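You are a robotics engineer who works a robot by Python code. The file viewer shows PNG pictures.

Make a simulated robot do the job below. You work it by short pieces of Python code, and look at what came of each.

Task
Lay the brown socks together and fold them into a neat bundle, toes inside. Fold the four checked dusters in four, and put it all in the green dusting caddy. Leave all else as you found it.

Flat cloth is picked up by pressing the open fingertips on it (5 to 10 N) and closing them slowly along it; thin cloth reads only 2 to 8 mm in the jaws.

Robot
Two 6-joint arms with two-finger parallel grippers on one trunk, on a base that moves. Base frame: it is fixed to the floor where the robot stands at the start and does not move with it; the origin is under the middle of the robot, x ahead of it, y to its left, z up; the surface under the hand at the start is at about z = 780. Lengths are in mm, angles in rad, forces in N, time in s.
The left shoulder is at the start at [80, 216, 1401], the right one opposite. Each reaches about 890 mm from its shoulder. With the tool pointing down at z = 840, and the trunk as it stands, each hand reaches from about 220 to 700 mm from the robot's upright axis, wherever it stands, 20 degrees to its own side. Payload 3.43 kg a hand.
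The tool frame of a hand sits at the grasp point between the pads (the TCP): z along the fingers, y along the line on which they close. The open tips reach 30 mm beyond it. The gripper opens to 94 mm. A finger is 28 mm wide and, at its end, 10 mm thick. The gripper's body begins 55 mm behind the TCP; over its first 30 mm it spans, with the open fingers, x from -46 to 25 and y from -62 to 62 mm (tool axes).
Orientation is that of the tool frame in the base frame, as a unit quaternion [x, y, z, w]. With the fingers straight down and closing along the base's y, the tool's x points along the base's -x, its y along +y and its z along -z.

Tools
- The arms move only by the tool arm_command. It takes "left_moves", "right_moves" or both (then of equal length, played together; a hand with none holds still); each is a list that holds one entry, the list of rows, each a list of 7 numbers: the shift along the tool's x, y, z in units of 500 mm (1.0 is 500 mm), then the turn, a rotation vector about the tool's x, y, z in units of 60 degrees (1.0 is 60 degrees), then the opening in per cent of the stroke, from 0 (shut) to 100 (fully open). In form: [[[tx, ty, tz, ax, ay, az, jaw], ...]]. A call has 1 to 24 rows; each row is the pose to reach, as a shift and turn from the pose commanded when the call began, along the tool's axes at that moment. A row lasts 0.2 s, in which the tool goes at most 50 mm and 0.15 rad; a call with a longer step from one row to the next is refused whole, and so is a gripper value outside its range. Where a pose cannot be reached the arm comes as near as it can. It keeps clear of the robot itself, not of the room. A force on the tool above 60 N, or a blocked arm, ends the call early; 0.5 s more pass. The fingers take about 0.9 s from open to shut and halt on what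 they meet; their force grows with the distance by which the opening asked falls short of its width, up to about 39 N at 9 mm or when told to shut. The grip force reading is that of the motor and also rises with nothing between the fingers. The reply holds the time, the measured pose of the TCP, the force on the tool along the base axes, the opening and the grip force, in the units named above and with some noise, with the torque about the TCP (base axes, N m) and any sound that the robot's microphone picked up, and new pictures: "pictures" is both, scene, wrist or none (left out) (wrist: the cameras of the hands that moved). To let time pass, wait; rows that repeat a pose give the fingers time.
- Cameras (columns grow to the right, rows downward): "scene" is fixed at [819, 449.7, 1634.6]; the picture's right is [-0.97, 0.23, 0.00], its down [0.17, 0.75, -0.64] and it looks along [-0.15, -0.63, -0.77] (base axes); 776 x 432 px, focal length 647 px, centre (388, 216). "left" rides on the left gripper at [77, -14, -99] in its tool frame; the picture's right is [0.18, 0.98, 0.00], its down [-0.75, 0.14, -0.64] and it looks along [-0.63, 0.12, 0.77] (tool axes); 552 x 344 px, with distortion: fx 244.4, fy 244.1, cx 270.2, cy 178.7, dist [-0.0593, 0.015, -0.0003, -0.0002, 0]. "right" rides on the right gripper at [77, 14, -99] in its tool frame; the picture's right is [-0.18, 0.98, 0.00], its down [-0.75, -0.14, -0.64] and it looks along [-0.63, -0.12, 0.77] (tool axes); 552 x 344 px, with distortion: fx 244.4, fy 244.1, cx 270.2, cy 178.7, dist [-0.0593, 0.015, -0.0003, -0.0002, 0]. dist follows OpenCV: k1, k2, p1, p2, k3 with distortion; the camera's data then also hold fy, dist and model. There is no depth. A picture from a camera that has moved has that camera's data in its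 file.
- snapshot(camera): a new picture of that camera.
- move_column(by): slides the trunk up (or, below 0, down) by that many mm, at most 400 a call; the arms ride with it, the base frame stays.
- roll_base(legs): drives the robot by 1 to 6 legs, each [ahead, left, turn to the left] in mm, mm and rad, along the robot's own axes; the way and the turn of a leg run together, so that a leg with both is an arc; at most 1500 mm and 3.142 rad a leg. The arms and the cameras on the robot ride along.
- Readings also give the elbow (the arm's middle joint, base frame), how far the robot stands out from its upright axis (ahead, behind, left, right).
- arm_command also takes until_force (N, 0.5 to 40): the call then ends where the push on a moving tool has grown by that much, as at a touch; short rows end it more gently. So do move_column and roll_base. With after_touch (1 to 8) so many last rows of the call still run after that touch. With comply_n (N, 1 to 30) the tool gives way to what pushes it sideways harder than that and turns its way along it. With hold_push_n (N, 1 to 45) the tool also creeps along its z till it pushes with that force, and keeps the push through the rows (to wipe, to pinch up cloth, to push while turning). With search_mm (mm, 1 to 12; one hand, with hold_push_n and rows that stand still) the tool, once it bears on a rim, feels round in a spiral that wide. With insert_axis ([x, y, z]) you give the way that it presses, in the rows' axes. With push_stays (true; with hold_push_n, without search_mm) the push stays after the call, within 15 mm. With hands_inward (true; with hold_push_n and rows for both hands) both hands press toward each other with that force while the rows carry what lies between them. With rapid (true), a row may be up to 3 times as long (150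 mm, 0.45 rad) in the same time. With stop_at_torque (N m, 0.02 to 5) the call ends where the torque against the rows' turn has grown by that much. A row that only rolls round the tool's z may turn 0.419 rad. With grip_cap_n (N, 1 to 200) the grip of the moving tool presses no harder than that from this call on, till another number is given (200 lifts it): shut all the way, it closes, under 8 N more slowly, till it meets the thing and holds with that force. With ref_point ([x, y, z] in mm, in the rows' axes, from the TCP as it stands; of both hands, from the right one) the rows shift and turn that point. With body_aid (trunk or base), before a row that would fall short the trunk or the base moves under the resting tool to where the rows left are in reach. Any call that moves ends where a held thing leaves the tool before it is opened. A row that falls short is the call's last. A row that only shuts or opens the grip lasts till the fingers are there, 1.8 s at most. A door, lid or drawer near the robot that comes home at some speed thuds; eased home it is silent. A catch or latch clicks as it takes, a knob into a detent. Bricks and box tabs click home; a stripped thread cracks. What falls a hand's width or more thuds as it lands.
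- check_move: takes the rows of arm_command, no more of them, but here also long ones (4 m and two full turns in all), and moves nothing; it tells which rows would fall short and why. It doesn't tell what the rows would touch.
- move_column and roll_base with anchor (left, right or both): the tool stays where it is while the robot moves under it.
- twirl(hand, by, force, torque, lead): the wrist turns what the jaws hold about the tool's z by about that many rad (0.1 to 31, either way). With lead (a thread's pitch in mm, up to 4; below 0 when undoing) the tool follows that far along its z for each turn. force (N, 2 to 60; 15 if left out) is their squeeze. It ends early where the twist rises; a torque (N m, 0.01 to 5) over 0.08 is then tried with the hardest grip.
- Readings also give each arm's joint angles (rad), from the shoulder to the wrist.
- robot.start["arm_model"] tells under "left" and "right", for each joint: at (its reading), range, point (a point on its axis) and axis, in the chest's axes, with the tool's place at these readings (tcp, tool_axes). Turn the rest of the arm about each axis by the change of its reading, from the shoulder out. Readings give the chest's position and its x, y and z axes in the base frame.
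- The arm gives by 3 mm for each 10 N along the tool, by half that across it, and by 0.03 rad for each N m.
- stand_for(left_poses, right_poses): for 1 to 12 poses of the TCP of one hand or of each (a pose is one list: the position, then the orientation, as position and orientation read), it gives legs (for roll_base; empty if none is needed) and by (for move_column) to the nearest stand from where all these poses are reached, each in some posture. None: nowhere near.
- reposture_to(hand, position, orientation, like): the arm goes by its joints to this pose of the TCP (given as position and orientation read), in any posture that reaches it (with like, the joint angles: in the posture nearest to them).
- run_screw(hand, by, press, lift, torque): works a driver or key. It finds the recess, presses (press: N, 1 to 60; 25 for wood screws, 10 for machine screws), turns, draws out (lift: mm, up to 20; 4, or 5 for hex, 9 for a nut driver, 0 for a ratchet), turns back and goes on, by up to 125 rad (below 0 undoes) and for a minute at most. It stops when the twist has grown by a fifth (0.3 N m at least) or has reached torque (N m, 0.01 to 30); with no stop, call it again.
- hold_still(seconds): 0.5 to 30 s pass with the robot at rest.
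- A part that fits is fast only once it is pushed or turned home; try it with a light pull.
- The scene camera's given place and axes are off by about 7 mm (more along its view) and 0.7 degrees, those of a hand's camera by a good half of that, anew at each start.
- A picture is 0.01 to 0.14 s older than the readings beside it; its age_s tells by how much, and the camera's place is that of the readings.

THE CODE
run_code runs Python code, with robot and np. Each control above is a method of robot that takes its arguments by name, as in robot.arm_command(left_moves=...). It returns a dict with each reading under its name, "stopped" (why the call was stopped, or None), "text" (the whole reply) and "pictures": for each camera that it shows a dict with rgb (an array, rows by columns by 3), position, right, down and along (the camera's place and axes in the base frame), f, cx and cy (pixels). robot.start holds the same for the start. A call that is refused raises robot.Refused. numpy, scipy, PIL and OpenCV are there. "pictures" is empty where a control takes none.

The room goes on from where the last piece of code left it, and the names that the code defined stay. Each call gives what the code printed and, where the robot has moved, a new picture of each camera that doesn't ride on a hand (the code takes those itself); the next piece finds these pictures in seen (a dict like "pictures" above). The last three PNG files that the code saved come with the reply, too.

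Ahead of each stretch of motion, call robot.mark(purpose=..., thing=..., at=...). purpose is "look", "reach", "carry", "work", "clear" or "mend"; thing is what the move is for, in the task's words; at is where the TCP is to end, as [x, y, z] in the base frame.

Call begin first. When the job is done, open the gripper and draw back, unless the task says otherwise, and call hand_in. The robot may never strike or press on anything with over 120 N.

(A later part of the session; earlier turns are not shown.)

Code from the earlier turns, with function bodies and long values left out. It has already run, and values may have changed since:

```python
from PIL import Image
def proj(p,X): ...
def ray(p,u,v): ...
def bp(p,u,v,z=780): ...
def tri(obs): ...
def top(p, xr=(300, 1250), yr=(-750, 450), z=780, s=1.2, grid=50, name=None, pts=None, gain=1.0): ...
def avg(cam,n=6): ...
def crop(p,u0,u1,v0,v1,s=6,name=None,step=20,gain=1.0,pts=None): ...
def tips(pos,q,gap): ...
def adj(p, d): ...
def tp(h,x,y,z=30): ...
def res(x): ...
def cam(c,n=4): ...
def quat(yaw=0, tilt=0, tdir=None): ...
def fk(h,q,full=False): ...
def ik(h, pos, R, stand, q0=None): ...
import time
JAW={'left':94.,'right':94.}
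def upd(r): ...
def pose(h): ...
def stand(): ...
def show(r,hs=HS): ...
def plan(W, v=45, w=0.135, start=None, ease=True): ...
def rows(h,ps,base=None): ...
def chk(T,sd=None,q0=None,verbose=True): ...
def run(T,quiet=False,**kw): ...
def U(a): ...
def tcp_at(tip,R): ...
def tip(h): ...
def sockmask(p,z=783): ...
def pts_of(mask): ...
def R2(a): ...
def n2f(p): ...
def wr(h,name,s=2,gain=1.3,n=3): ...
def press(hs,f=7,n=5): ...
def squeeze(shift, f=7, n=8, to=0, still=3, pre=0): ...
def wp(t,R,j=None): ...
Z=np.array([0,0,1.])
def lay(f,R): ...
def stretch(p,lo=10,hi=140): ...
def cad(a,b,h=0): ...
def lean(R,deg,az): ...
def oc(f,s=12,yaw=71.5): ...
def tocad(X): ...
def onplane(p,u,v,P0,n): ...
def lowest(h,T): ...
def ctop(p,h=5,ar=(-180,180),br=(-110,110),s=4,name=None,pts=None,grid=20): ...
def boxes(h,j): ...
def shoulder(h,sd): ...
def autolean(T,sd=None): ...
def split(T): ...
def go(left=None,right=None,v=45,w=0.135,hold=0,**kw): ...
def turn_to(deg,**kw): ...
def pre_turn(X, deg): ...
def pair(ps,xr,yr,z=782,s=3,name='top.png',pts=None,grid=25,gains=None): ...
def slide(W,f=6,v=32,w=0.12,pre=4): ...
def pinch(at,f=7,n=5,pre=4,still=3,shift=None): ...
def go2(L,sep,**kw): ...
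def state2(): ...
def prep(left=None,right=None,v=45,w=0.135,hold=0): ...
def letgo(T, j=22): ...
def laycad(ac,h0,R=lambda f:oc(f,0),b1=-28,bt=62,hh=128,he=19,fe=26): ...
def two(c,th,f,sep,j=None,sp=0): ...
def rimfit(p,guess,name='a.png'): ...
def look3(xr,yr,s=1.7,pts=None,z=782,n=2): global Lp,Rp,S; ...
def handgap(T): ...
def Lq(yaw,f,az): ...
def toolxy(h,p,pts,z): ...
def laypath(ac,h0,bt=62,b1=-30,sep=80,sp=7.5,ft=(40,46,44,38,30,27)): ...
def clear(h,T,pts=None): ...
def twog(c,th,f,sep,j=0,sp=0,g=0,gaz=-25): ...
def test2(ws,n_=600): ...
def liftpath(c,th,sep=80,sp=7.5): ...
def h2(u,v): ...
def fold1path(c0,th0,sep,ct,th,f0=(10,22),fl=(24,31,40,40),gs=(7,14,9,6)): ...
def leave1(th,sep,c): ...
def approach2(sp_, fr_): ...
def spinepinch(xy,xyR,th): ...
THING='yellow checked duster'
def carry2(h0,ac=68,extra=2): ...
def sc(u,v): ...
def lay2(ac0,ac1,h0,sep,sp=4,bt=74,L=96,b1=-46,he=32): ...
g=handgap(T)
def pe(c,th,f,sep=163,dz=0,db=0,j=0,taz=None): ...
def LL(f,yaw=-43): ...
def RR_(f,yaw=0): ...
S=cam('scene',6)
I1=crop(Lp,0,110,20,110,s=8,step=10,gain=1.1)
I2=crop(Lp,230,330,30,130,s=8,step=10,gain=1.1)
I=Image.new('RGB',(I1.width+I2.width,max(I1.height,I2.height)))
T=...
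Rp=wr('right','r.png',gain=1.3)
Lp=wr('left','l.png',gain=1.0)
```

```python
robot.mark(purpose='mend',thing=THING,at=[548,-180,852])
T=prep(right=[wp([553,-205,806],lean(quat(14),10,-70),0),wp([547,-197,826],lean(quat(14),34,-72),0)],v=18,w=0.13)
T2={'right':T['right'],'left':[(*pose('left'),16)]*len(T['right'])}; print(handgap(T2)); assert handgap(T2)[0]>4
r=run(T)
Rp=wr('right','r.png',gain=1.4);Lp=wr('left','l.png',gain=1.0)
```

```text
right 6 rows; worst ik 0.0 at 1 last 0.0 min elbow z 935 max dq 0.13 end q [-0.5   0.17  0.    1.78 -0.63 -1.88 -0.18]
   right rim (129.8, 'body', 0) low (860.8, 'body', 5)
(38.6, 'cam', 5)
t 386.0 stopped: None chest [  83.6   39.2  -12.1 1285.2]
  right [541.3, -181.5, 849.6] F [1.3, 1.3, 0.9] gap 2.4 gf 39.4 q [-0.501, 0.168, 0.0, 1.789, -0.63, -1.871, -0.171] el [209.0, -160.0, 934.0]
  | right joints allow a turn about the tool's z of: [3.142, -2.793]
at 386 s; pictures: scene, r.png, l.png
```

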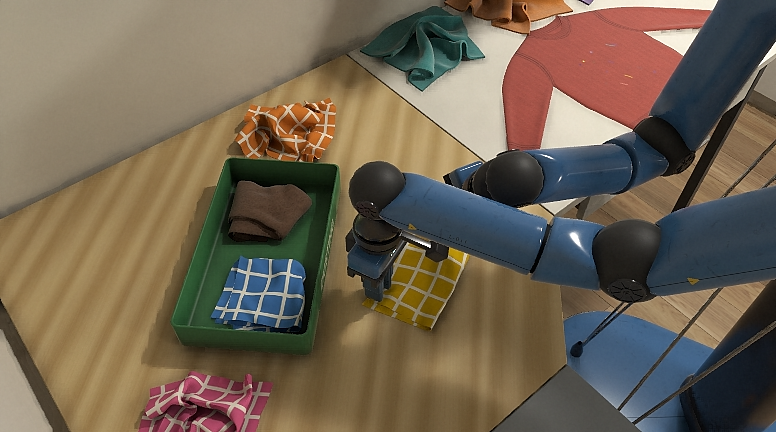

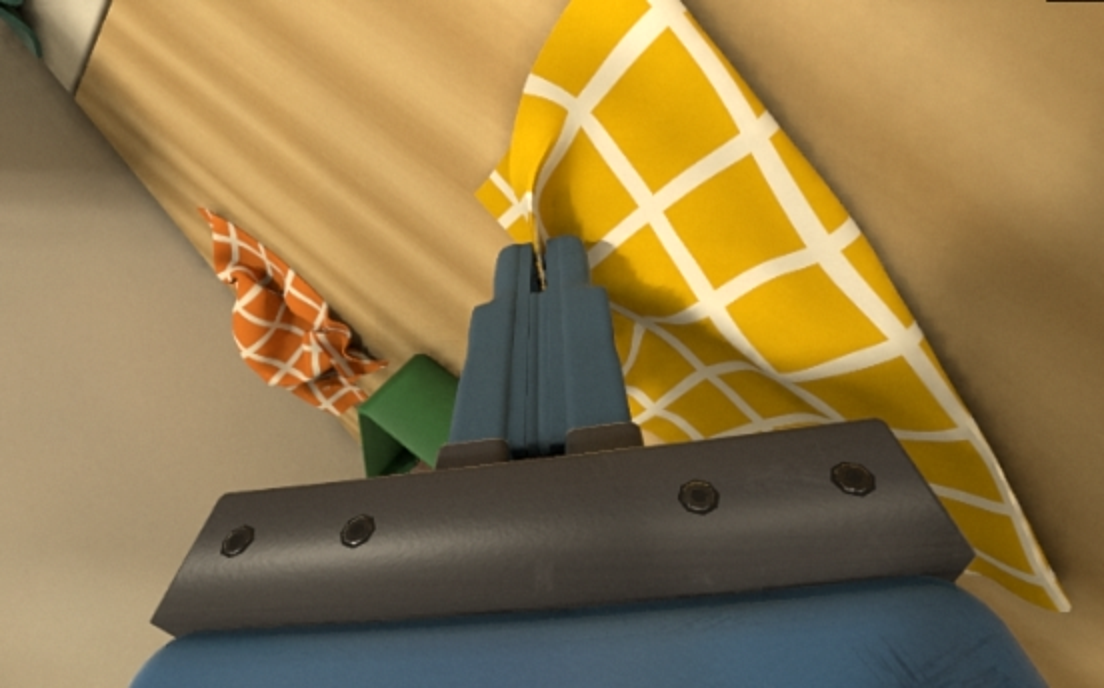

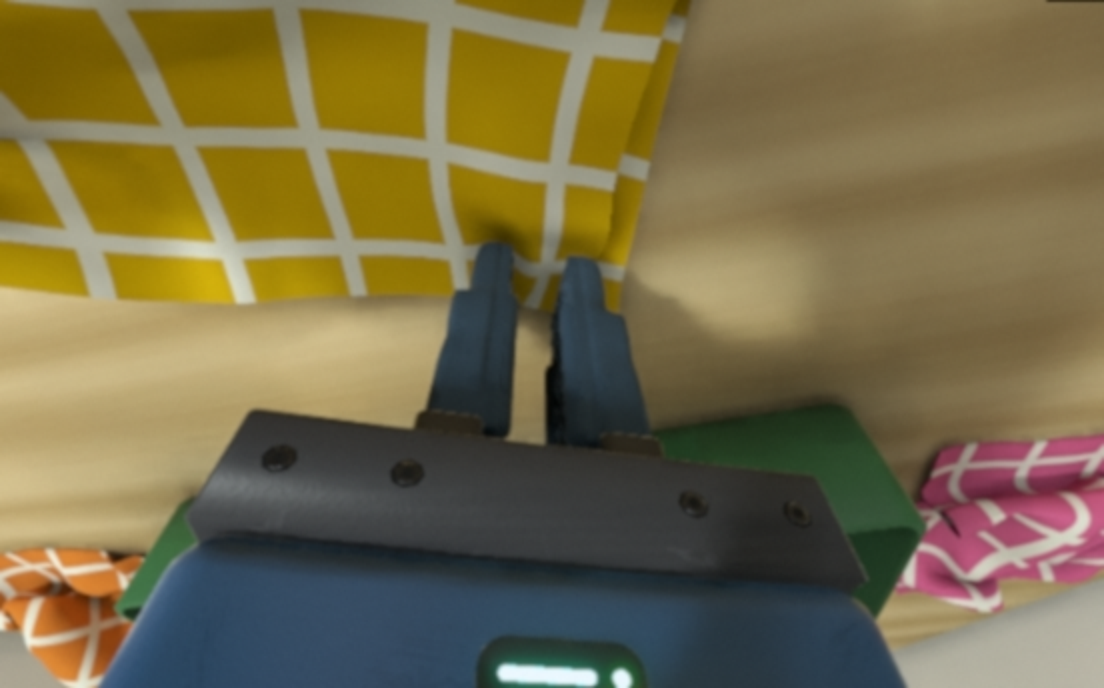

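```python
robot.mark(purpose='mend',thing=THING,at=[545,-170,813])
T=prep(right=[wp([553,-207,813],lean(quat(14),47,-74),0),wp([551,-198,799],lean(quat(14),47,-74),0),wp([548,-186,791],lean(quat(14),42,-74),0)],v=14,w=0.13)
T2={'right':T['right'],'left':[(*pose('left'),16)]*len(T['right'])}; print(handgap(T2)); assert handgap(T2)[0]>4
r=run(T)
Rp=wr('right','r.png',gain=1.4);Lp=wr('left','l.png',gain=1.0)
```

```text
right 5 rows; worst ik 0.0 at 2 last 0.0 min elbow z 934 max dq 0.12 end q [-0.59  0.17  0.    1.61 -0.75 -1.79 -0.04]
   right rim (157.9, 'fing', 1) low (811.2, 'body', 3)
right hand would fall short: row 2, 3, 4, 5 (row 2: the arm would meet the other arm; short by 11.0 mm and 0.14 rad; the last pose is in reach with the trunk moved by 50.0 mm; with body_aid the robot looks for a place from which the rows are in reach)
Traceback (most recent call last):
  File "code137", line 2, in <module>
    T=prep(right=[wp([553,-207,813],lean(quat(14),47,-74),0),wp([551,-198,799],lean(quat(14),47,-74),0),wp([548,-186,791],lean(quat(14),42,-74),0)],v=14,w=0.13)
  File "code41", line 6, in prep
    if 'every row is in reach' not in r['text']: print(r['text']); raise RuntimeError('check_move: falls short')
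                                                                   ^^^^^^^^^^^^^^^^^^^^^^^^^^^^^^^^^^^^^^^^^^^^^
RuntimeError: check_move: falls short
at 386 s; pictures: scene
```

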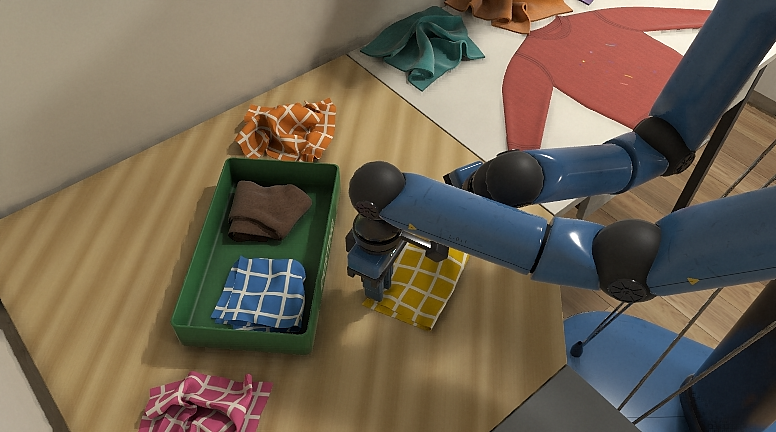

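```python
robot.mark(purpose='mend',thing=THING,at=[545,-170,813])
pr,Rr_=pose('right'); tl=tip('left')
T=prep(left=[wp(tl+[2,2,30],quat(-42),20),wp([660,20,850],lean(quat(-45),8,-25),40),wp([630,60,852],lean(quat(-48),8,-25),50),wp([625,62,852],lean(quat(-48),8,-25),50),wp([622,63,852],lean(quat(-48),8,-25),50)],
       right=[(pr,Rr_,0),wp([550,-202,821],lean(quat(14),40,-73),0),wp([553,-207,812],lean(quat(14),47,-74),0),wp([551,-198,799],lean(quat(14),47,-74),0),wp([548,-186,791],lean(quat(14),42,-74),0)],v=[25,45,35,12,12],w=0.13)
r=run(T)
Rp=wr('right','r.png',gain=1.4);S=cam('scene',4);crop(S,360,520,170,340,s=6,name='s.png',step=0,gain=1.2)
```

```text
left extra tilt [0. 0. 0. 0. 0. 0. 2. 2. 2.]
left 9 rows; worst ik 0.8 at 5 last 0.0 min elbow z 942 max dq 0.23 end q [-0.18  0.24  0.    1.91  0.01 -1.97 -0.45]
right 9 rows; worst ik 0.0 at 0 last 0.0 min elbow z 934 max dq 0.08 end q [-0.59  0.17  0.    1.61 -0.75 -1.79 -0.04]
   left rim (55.5, 'back', 0) low (871.5, 'carr', 0)
   right rim (157.7, 'fing', 5) low (811.3, 'body', 7)
t 388.3 stopped: None chest [  83.3   39.4  -12.1 1285.2]
  left [616.9, 65.2, 881.9] F [0.1, -0.1, -0.9] gap 50.7 gf 0.0 q [-0.176, 0.239, 0.0, 1.908, 0.007, -1.974, -0.45] el [319.0, 188.0, 942.0]
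  right [543.1, -166.3, 813.1] F [1.3, -0.2, 3.7] gap 2.4 gf 38.7 q [-0.586, 0.178, 0.0, 1.604, -0.75, -1.796, -0.038] el [210.0, -151.0, 935.0]
  | left joints allow a turn about the tool's z of: [2.443, -3.316] | right joints allow a turn about the tool's z of: [2.967, -2.967]
at 388 s; pictures: scene, r.png, s.png
```

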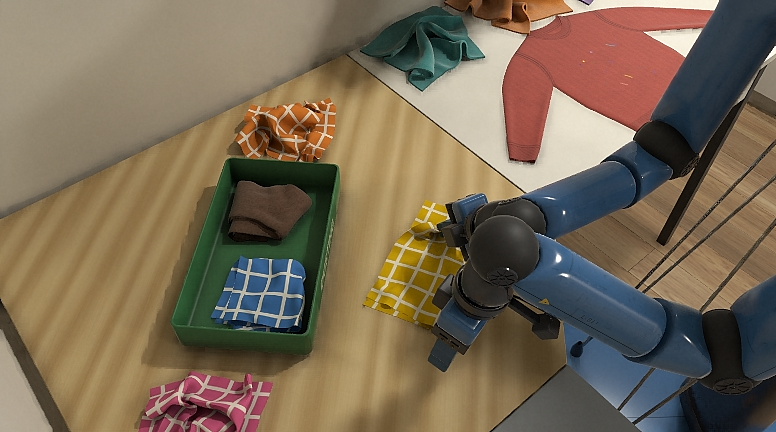

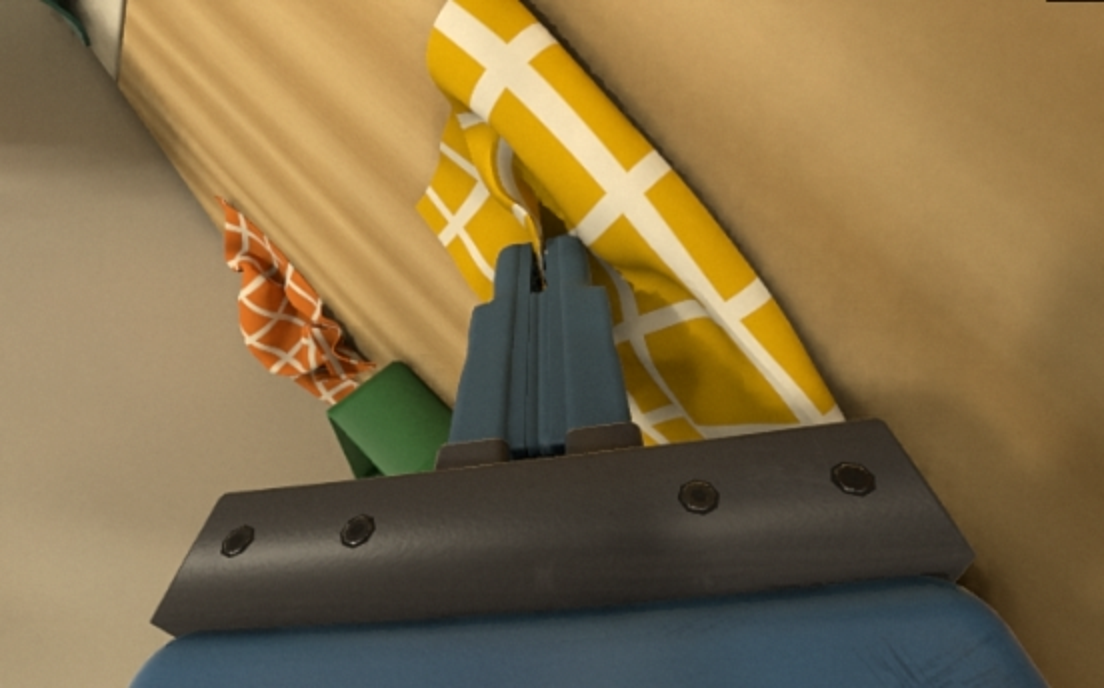

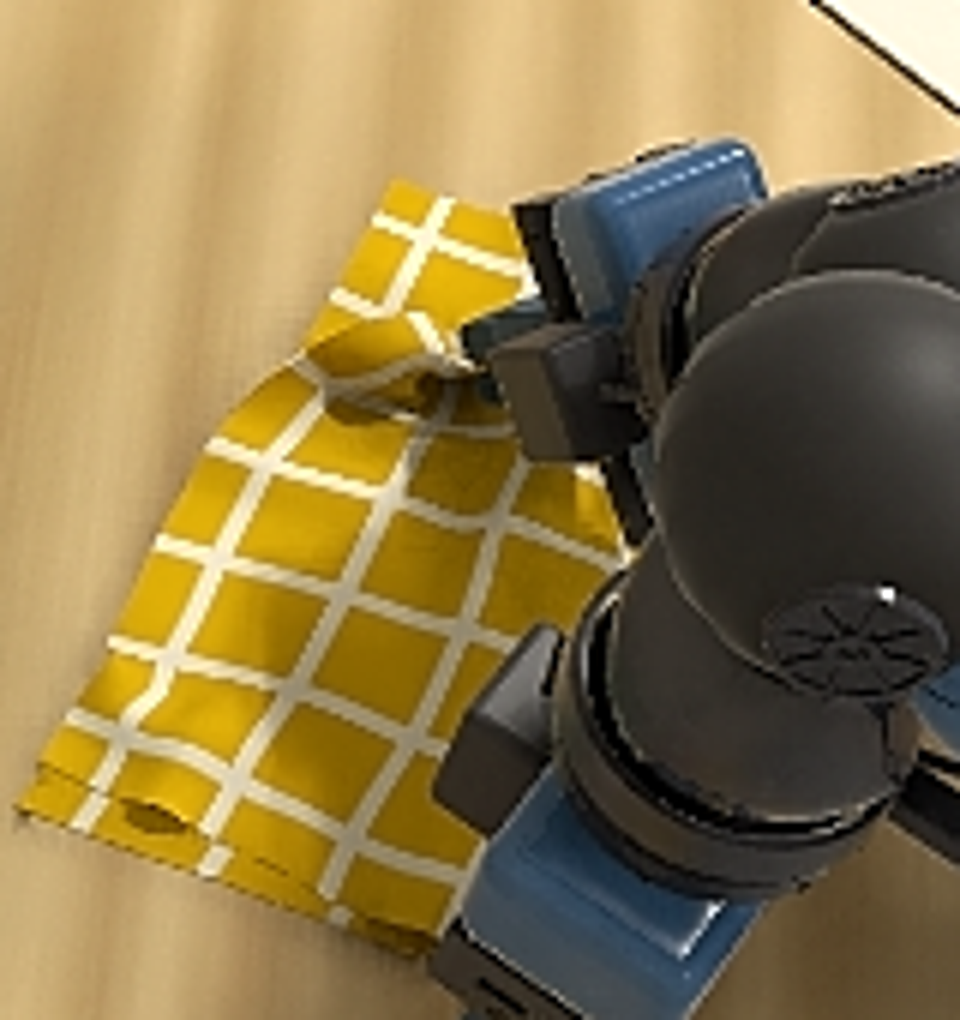

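```python
robot.mark(purpose='mend',thing=THING,at=[530,-160,870])
T=prep(right=[wp([545,-180,815],lean(quat(14),30,-66),0),wp([535,-166,842],lean(quat(12),20,-40),0)],v=18,w=0.13)
r=run(T)
p,R=pose('right'); t0=tip('right')
T={'right':[(p,R,50),wp(t0+[-4,4,14],R,50),wp(t0+[-6,6,22],lean(R,2,-10),50)]}
ok,_=chk(T); assert ok
r=run(T); time.sleep(0.5)
Rp=wr('right','r.png',gain=1.3);Lp=wr('left','l.png',gain=1.0);S=cam('scene',4);crop(S,360,520,170,340,s=6,name='s.png',step=0,gain=1.2)
```

```text
right 5 rows; worst ik 0.0 at 4 last 0.0 min elbow z 929 max dq 0.12 end q [-0.41  0.1   0.    2.02 -0.29 -1.88 -0.13]
   right rim (169.2, 'fing', 0) low (826.7, 'body', 0)
t 389.9 stopped: None chest [  83.6   39.5  -12.1 1285.2]
  right [526.3, -159.3, 870.0] F [0.7, 2.0, -0.8] gap 2.4 gf 38.7 q [-0.417, 0.101, 0.0, 2.019, -0.29, -1.887, -0.126] el [188.0, -173.0, 929.0]
  | right joints allow a turn about the tool's z of: [3.142, -2.793]
right 3 rows; worst ik 0.0 at 1 last 0.0 min elbow z 928 max dq 0.05 end q [-0.44  0.1   0.    2.09 -0.31 -1.93 -0.12]
t 391.7 stopped: None chest [  83.6   39.4  -12.1 1285.2]
  right [520.0, -153.3, 892.2] F [0.0, -0.5, -0.7] gap 50.0 gf 0.1 q [-0.442, 0.098, 0.0, 2.093, -0.311, -1.927, -0.122] el [187.0, -172.0, 928.0]
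  | right joints allow a turn about the tool's z of: [3.142, -2.793]
at 392 s; pictures: scene, r.png, l.png, s.png
```

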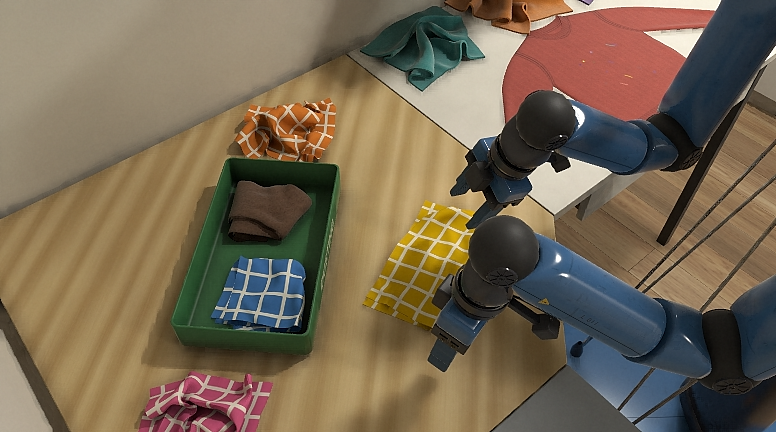

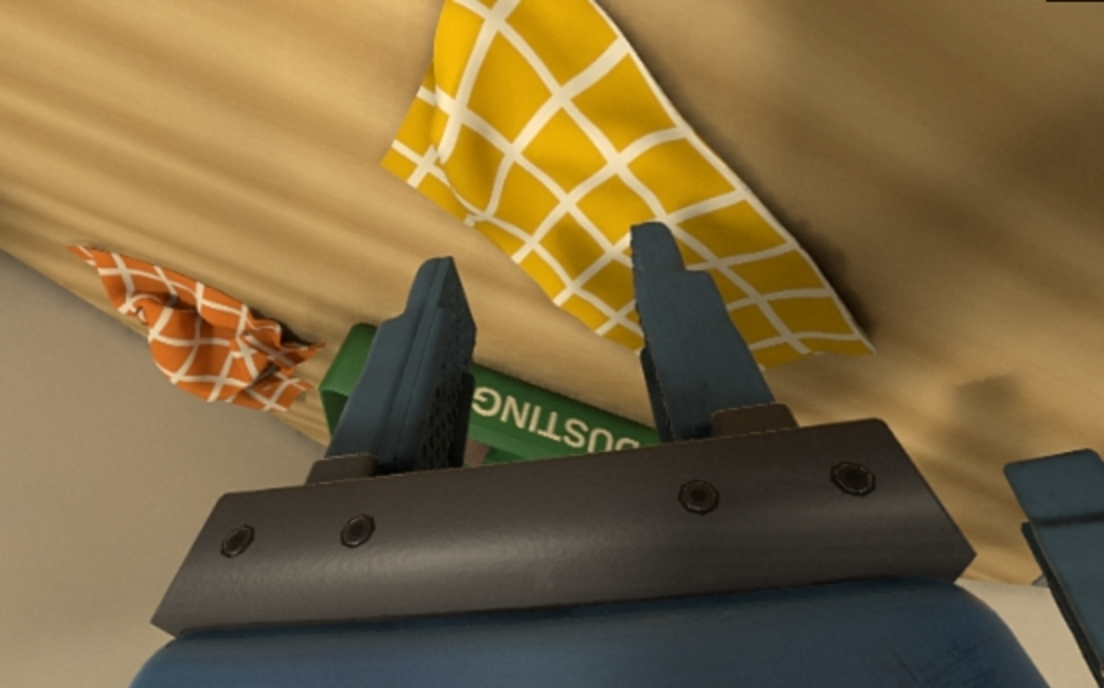

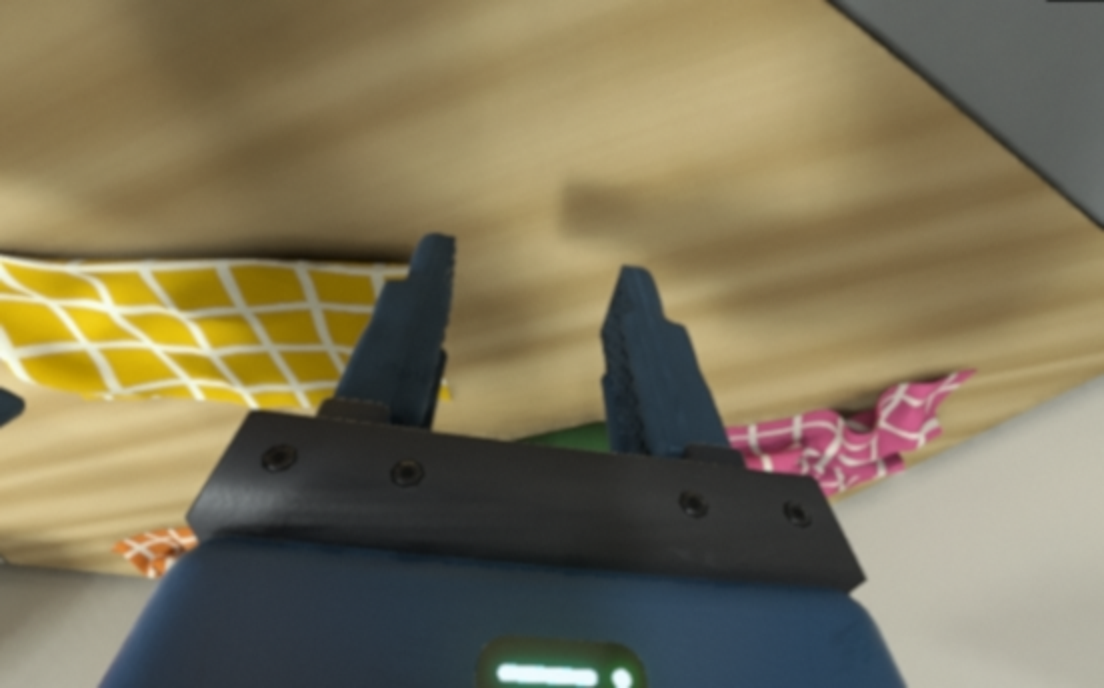

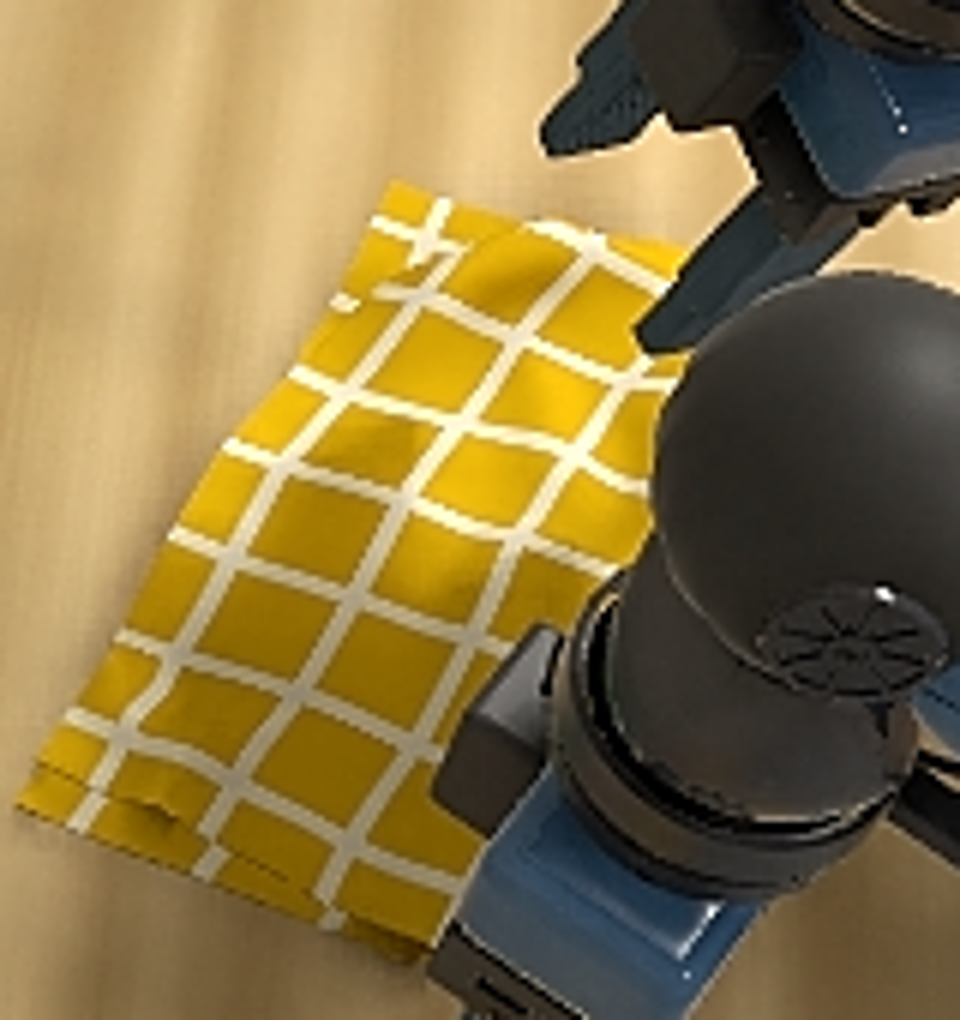

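```python
S=cam('scene',5);Rp=cam('right',4);Lp=cam('left',4)
pair([S,Rp,Lp],(480,730),(-270,-10),z=786,s=2.5,gains=[1.1,1.3,1.1],grid=20)
```

```text
at 392 s; pictures: top.png
```

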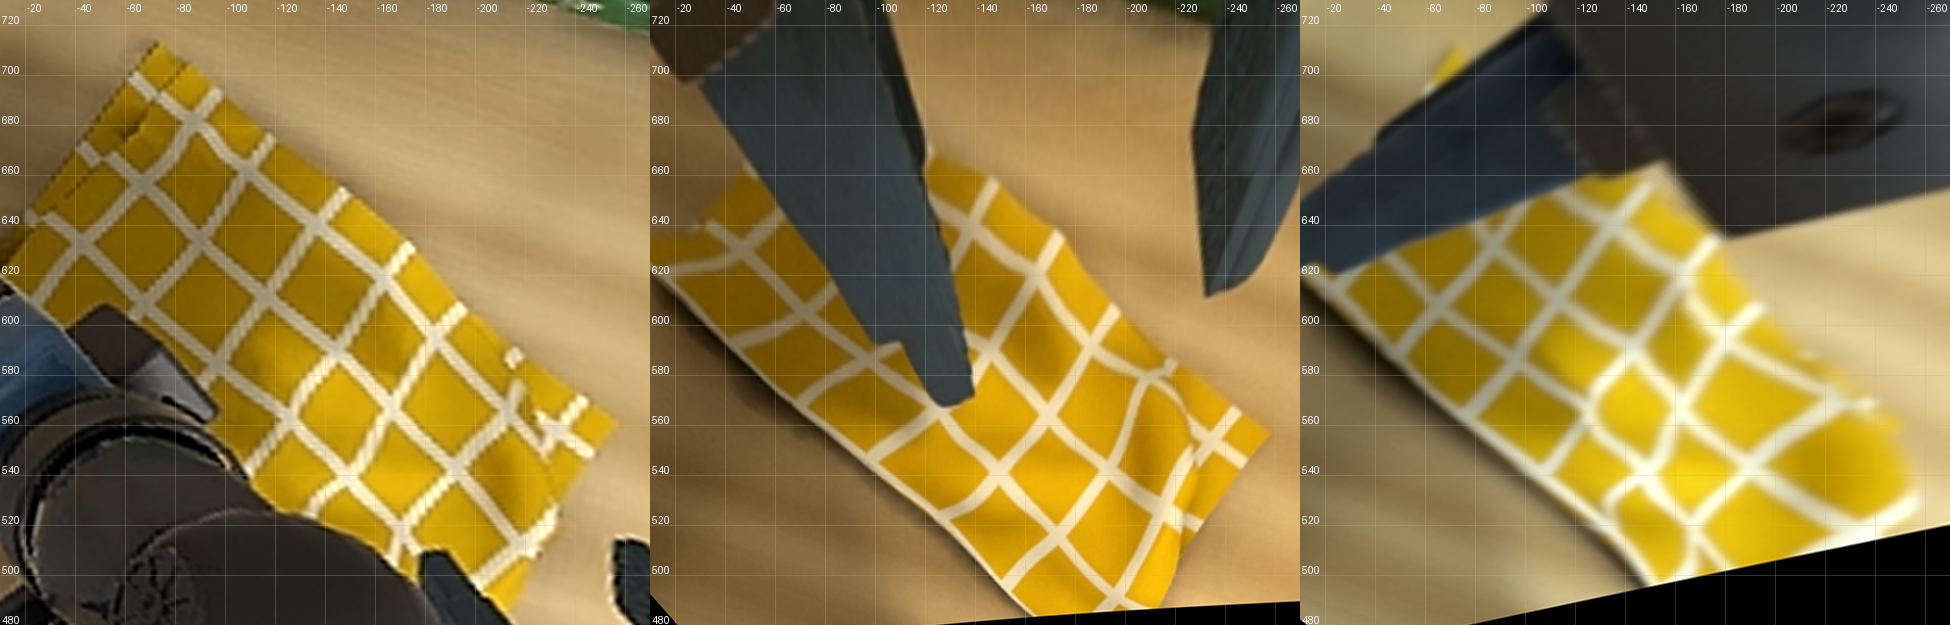

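```python
sp_=np.array([546,-103,780.]);fr_=np.array([634,-174,780.]); d=(fr_-sp_)/np.linalg.norm(fr_-sp_); th2=np.degrees(np.arctan2(d[1],d[0]))+90; print(th2)
a=sp_+9*d; b=sp_+106*d
RL=lean(quat(th2-90),1.5,th2-90); RR=lean(quat(th2+90),3.5,th2+90)
robot.mark(purpose='reach',thing=THING,at=[553,-109,830])
T=prep(left=[wp([590,20,850],lean(quat(-45),9,-25),50),wp(a+[-2,25,48],lean(quat(th2-90),6,-30),50),wp(a+26*Z,RL,50)],right=[wp([600,-190,855],lean(quat(75),10,-20),50),wp(b+[4,-6,44],lean(quat(th2+78),1,-30),50),wp(b+26*Z,RR,50)],v=[45,45,25],w=0.145)
g=handgap(T); print(g); assert g[0]>4
r=run(T)
Lp=wr('left','l.png',gain=1.0);Rp=wr('right','r.png',gain=1.2)
```

```text
51.10277965365579
left extra tilt [0. 0. 0. 0. 0. 0. 0. 0. 2. 2. 2. 0. 0. 0. 0. 0. 0.]
left 17 rows; worst ik 0.6 at 7 last 0.0 min elbow z 938 max dq 0.12 end q [-0.57  0.39  0.    1.55 -0.   -1.91  0.1 ]
right 17 rows; worst ik 0.0 at 15 last 0.0 min elbow z 930 max dq 0.16 end q [-0.23  0.51  0.    1.35  0.04 -1.9  -2.43]
   left rim (163.8, 'back', 16) low (873.4, 'carr', 16)
   right rim (67.9, 'cam', 16) low (872.5, 'carr', 16)
left hand would fall short: row 17 (row 17: the arm would meet the other arm; short by 5.0 mm and 0.017 rad; no clear posture reaches the last pose from here; it does with the base -100.0 mm ahead and 0.0 to the left; it does with the tool turned by [-0.209, 0.157, 0.0] rad about the base axes; with body_aid the robot looks for a place from which the rows are in reach)
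Traceback (most recent call last):
  File "code141", line 5, in <module>
    T=prep(left=[wp([590,20,850],lean(quat(-45),9,-25),50),wp(a+[-2,25,48],lean(quat(th2-90),6,-30),50),wp(a+26*Z,RL,50)],right=[wp([600,-190,855],lean(quat(75),10,-20),50),wp(b+[4,-6,44],lean(quat(th2+78),1,-30),50),wp(b+26*Z,RR,50)],v=[45,45,25],w=0.145)
  File "code41", line 6, in prep
    if 'every row is in reach' not in r['text']: print(r['text']); raise RuntimeError('check_move: falls short')
                                                                   ^^^^^^^^^^^^^^^^^^^^^^^^^^^^^^^^^^^^^^^^^^^^^
RuntimeError: check_move: falls short
at 392 s; pictures: scene
```

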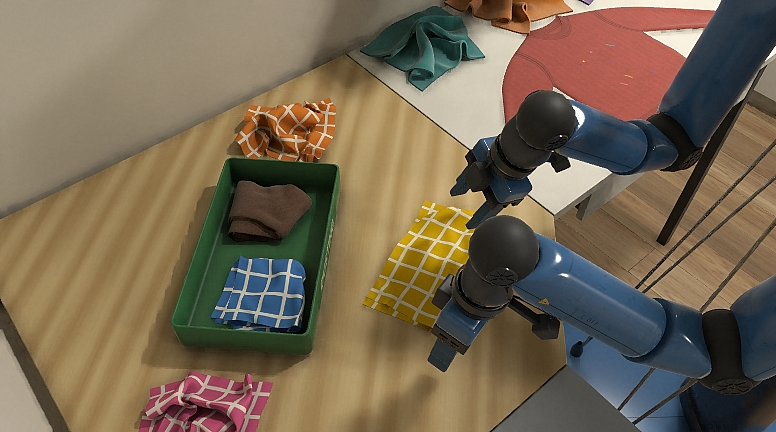

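```python
RL=lean(quat(th2-90),1.5,th2-90); RR=lean(lean(quat(th2+90),4,th2+90),6,85)
RL2=lean(lean(quat(th2-90),8,th2-90),7,-95); RR2=lean(quat(th2+90),0.5,th2+90)
b2=sp_+95*d
Lw=[wp([590,20,850],lean(quat(-45),9,-25),50),wp(a+[-2,25,48],lean(quat(th2-90),6,-30),50),wp(a+26*Z,RL,50)]
Rw=[wp([600,-190,855],lean(quat(75),10,-20),50),wp(b+[4,-6,44],lean(lean(quat(th2+78),1,-30),5,85),50),wp(b+26*Z,RR,50)]
seq=list(zip(Lw,Rw))+[(wp(a+2*Z,RL,0),Rw[-1]),(wp(a+16*Z,RL2,0),wp(b2+10*Z,RR2,52)),(wp(a+16*Z,RL2,0),wp(b2+2*Z,RR2,0))]
cm=(a+b2)/2
seq+=[twog(cm+65*Z,th2-5,0,88,0,7,7),twog(cm+125*Z+[4,0,0],th2-12,4,88,0,6,18)]
print(test2(seq))
for k in (3,4,5,6): print(k,test2(seq[k-1:k])[3][:200])
```

```text
((13.3, 'back', 20), (158.5, 'back', 18), (55.0, 'cam', 22), 'every row is in reach')
3 every row is in reach
4 every row is in reach
5 every row is in reach
6 every row is in reach
at 392 s; pictures: scene
```

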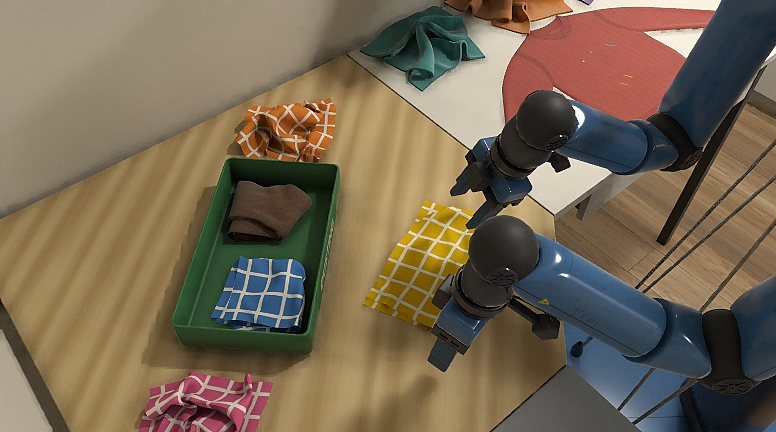

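```python
robot.mark(purpose='reach',thing=THING,at=[553,-109,836])
T=prep(left=Lw,right=Rw,v=[45,45,25],w=0.145)
r=run(T)
Lp=wr('left','l.png',gain=1.0);Rp=wr('right','r.png',gain=1.2)
```

```text
left extra tilt [0. 0. 0. 0. 0. 0. 0. 0. 2. 2. 2. 0. 0. 0. 0. 0. 0.]
left 17 rows; worst ik 0.6 at 7 last 0.0 min elbow z 938 max dq 0.12 end q [-0.57  0.39  0.    1.55 -0.   -1.91  0.1 ]
right 17 rows; worst ik 0.0 at 15 last 0.0 min elbow z 930 max dq 0.16 end q [-0.18  0.5   0.    1.35  0.15 -1.9  -2.45]
   left rim (163.8, 'back', 16) low (873.4, 'carr', 16)
   right rim (59.3, 'cam', 16) low (866.0, 'carr', 16)
t 395.5 stopped: None chest [  83.5   39.5  -12.1 1285.2]
  left [552.6, -107.7, 836.3] F [0.7, -0.3, -0.2] gap 50.7 gf 0.0 q [-0.569, 0.384, 0.0, 1.552, -0.002, -1.904, 0.098] el [327.0, 114.0, 963.0]
  right [629.4, -174.3, 835.9] F [-3.2, 0.5, -0.2] gap 50.0 gf 0.1 q [-0.18, 0.503, 0.0, 1.353, 0.152, -1.901, -2.456] el [323.0, -194.0, 986.0]
  | left joints allow a turn about the tool's z of: [2.967, -1.222] | right joints allow a turn about the tool's z of: [2.793, -0.524]
at 395 s; pictures: scene, l.png, r.png
```

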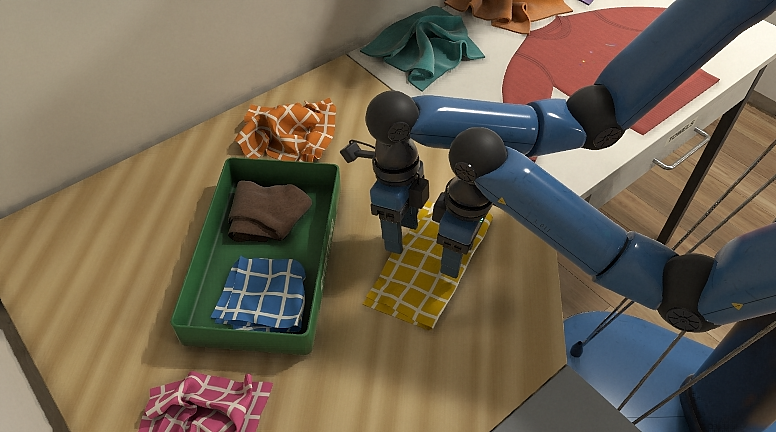

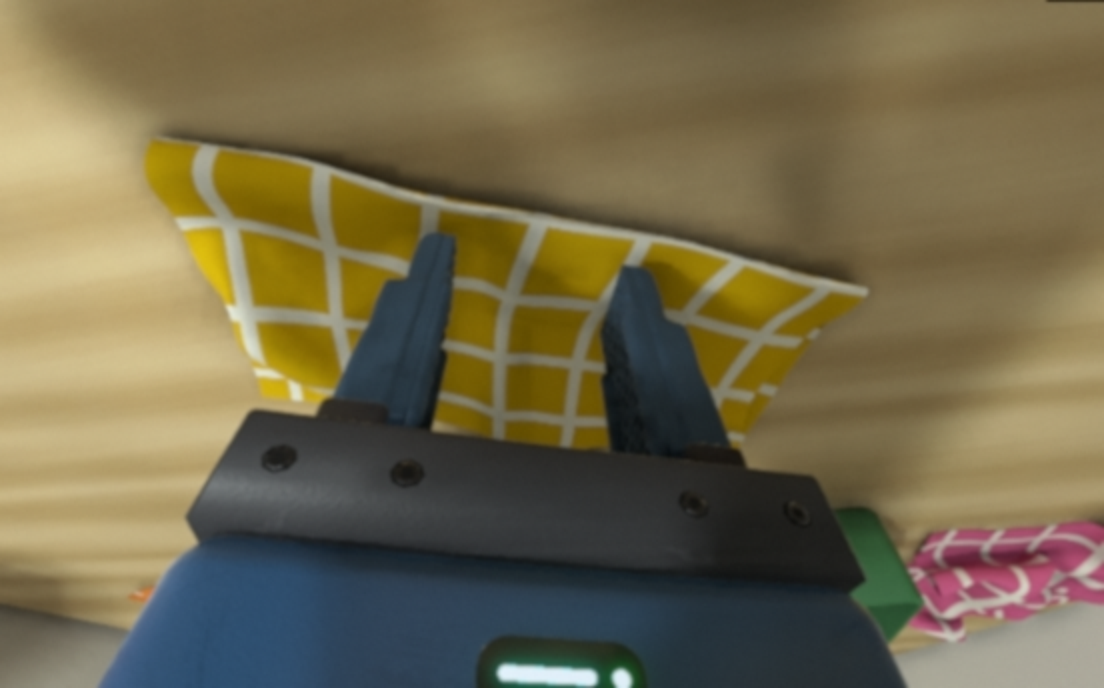

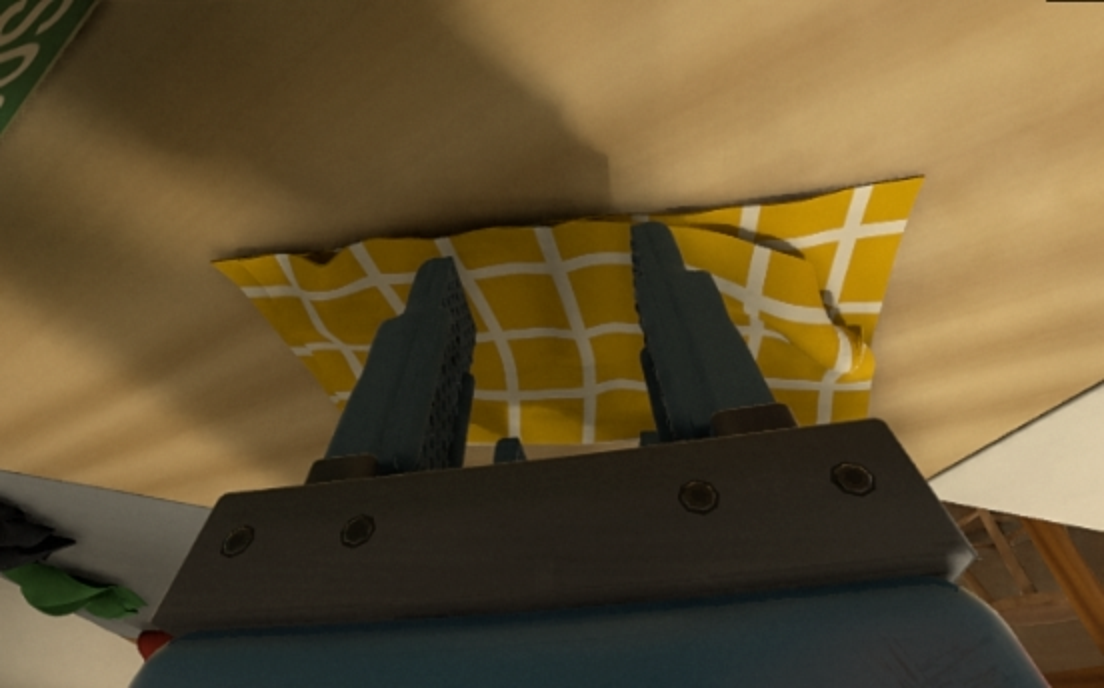

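```python
for z in (786,796):
    print(z)
    for o in toolxy('left',Lp,[(539,219),(508,298),(501,359)],z)+toolxy('right',Rp,[(543,228),(557,265),(581,333)],z): print(o)
print(tri([(Lp,*h2(508,298)),(Rp,*h2(590,386))]),tri([(Lp,*h2(501,359)),(Rp,*h2(581,333))]),tri([(Lp,*h2(499,413)),(Rp,*h2(557,265))]),tri([(Lp,*h2(537,222)),(Rp,*h2(589,444))]))
crop(Rp,340,480,80,220,s=7,name='r.png',step=0,gain=1.8)
```

```text
786
(array([ 542.2, -100.3,  786. ]), array([14.3, -0.7, 49.9]))
(array([ 564.7, -125.9,  786. ]), array([-19.3,  -6.4,  50.9]))
(array([ 589.8, -144.3,  786. ]), array([-50.4,  -5. ,  51.9]))
(array([ 634.5, -171.9,  786. ]), array([ 8.8, -0.7, 49.4]))
(array([ 621.5, -164.1,  786. ]), array([-6.1,  1.3, 51.2]))
(array([ 593. , -146.4,  786. ]), array([-39.2,   5.3,  55. ]))
796
(array([538. , -97.9, 796. ]), array([18.7, -1.5, 39.8]))
(array([ 559. , -121.7,  796. ]), array([-12.6,  -6.8,  40.7]))
(array([ 582.4, -139. ,  796. ]), array([-41.6,  -5.5,  41.6]))
(array([ 638.4, -177.1,  796. ]), array([13.7,  0.1, 38.6]))
(array([ 626.3, -169.9,  796. ]), array([-0.1,  2. , 40.2]))
(array([ 599.9, -153.5,  796. ]), array([-30.7,   5.7,  43.8]))
(array([ 566.01, -125.59,  784.9 ]), [np.float64(0.9884677634104893), np.float64(0.9884677634105028)]) (array([ 591.46, -145.19,  784.  ]), [np.float64(0.32402537834545087), np.float64(0.3240253783453667)]) (array([ 620.26, -163.6 ,  784.21]), [np.float64(0.6908860837827274), np.float64(0.6908860837827926)]) (array([540.92, -99.42, 791.76]), [np.float64(0.76060321616216), np.float64(0.7606032161621383)])
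at 395 s; pictures: r.png
```

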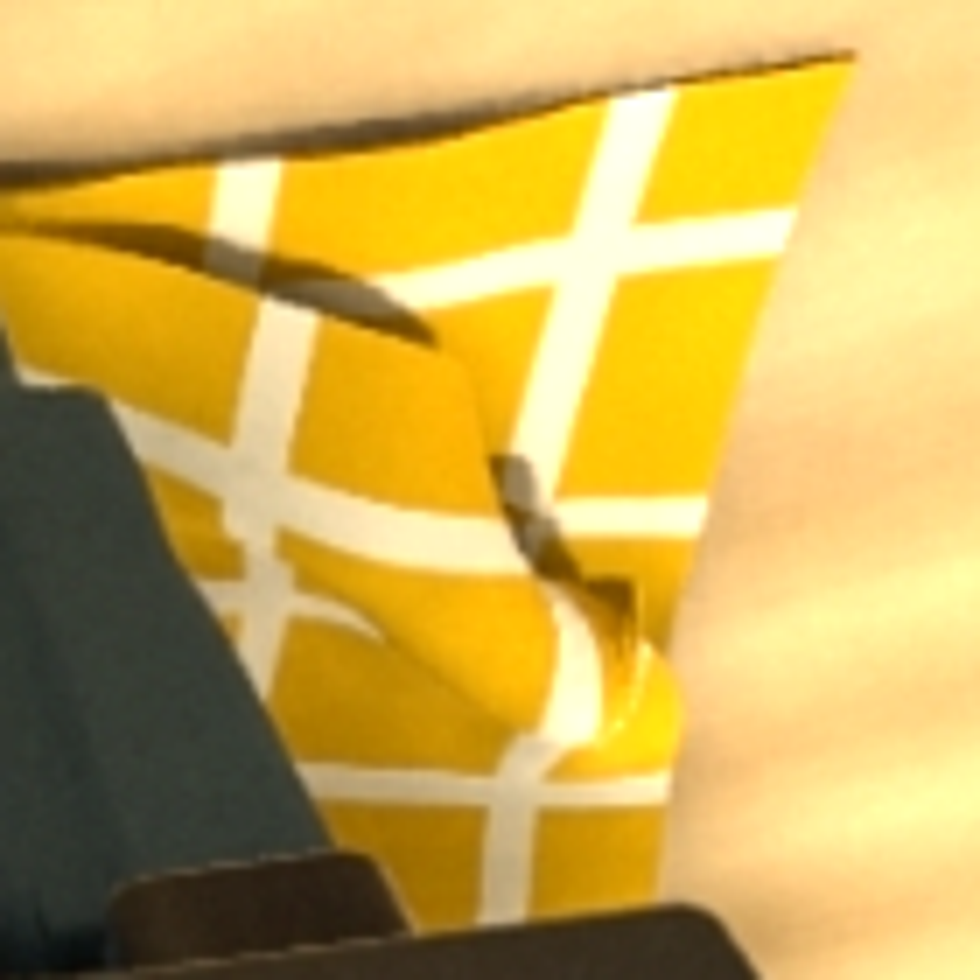

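```python
def spinepinch(xy,xyR,th,side=7,lift=14):
    robot.mark(purpose='work',thing=THING,at=[xy[0],xy[1],812])
    p,R=pose('left'); X=np.array([xy[0],xy[1],815.]); j0=JAW['left']
    ps=[(X+(p[2]-815)*.6*Z,R,j0),(X+3*Z,R,j0)]+[(X,R,j0)]*3+[(X,R,j) for j in np.linspace(j0,14,6)[1:]]+[(X,R,0)]*4
    r=upd(robot.arm_command(left_moves=[rows('left',ps)],hold_push_n=9)); JAW['left']=0; show(r,['left'])
    tl=tip('left'); tr=np.array([xyR[0],xyR[1],792.]); RRq=lean(quat(th+90),0.5,th+90)
    RL2=lean(lean(quat(th-90),8,th-90),side,-95)
    T=prep(left=[wp(tl+lift*.6*Z,lean(lean(quat(th-90),6,th-90),side*.7,-95),0),wp(tl+lift*Z,RL2,0)],right=[wp(tr+8*Z,lean(lean(quat(th+90),1,th+90),side*.25,85),52),wp(tr,RRq,52)],v=14)
    g=handgap(T); print(g); assert g[0]>3
    return run(T)
r=spinepinch((546,-104.5),(617,-161.5),52)
Lp=wr('left','l.png',gain=1.0);Rp=wr('right','r.png',gain=1.2)
```

```text
t 404.2 stopped: None chest [  82.5   39.6  -12.1 1285.2]
  left [546.1, -106.0, 812.1] F [-0.4, -1.3, 8.8] gap 7.8 gf 10.9 q [-0.576, 0.353, 0.0, 1.518, -0.005, -1.841, 0.105] el [320.0, 120.0, 958.0]
  | left joints allow a turn about the tool's z of: [2.967, -2.793]
left 3 rows; worst ik 0.0 at 2 last 0.0 min elbow z 942 max dq 0.11 end q [-0.53  0.24  0.    1.71  0.09 -1.73  0.11]
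right 3 rows; worst ik 0.0 at 2 last 0.0 min elbow z 974 max dq 0.09 end q [-0.26  0.44  0.    1.41  0.01 -1.86 -2.43]
   left rim (168.5, 'back', 0) low (850.1, 'carr', 0)
   right rim (64.7, 'cam', 2) low (859.8, 'carr', 2)
(14.4, 'back', 1)
t 405.4 stopped: None chest [  83.8   39.2  -12.1 1285.2]
  left [544.4, -99.1, 820.5] F [0.6, -2.0, -1.0] gap 3.1 gf 38.6 q [-0.529, 0.236, 0.0, 1.7, 0.089, -1.724, 0.106] el [296.0, 152.0, 942.0]
  right [618.3, -161.3, 821.3] F [-0.1, -0.8, 0.5] gap 53.0 gf 0.0 q [-0.26, 0.44, 0.0, 1.415, 0.01, -1.859, -2.424] el [304.0, -179.0, 973.0]
  | left joints allow a turn about the tool's z of: [2.967, -1.222] | right joints allow a turn about the tool's z of: [5.411, -0.524]
at 405 s; pictures: scene, l.png, r.png
```

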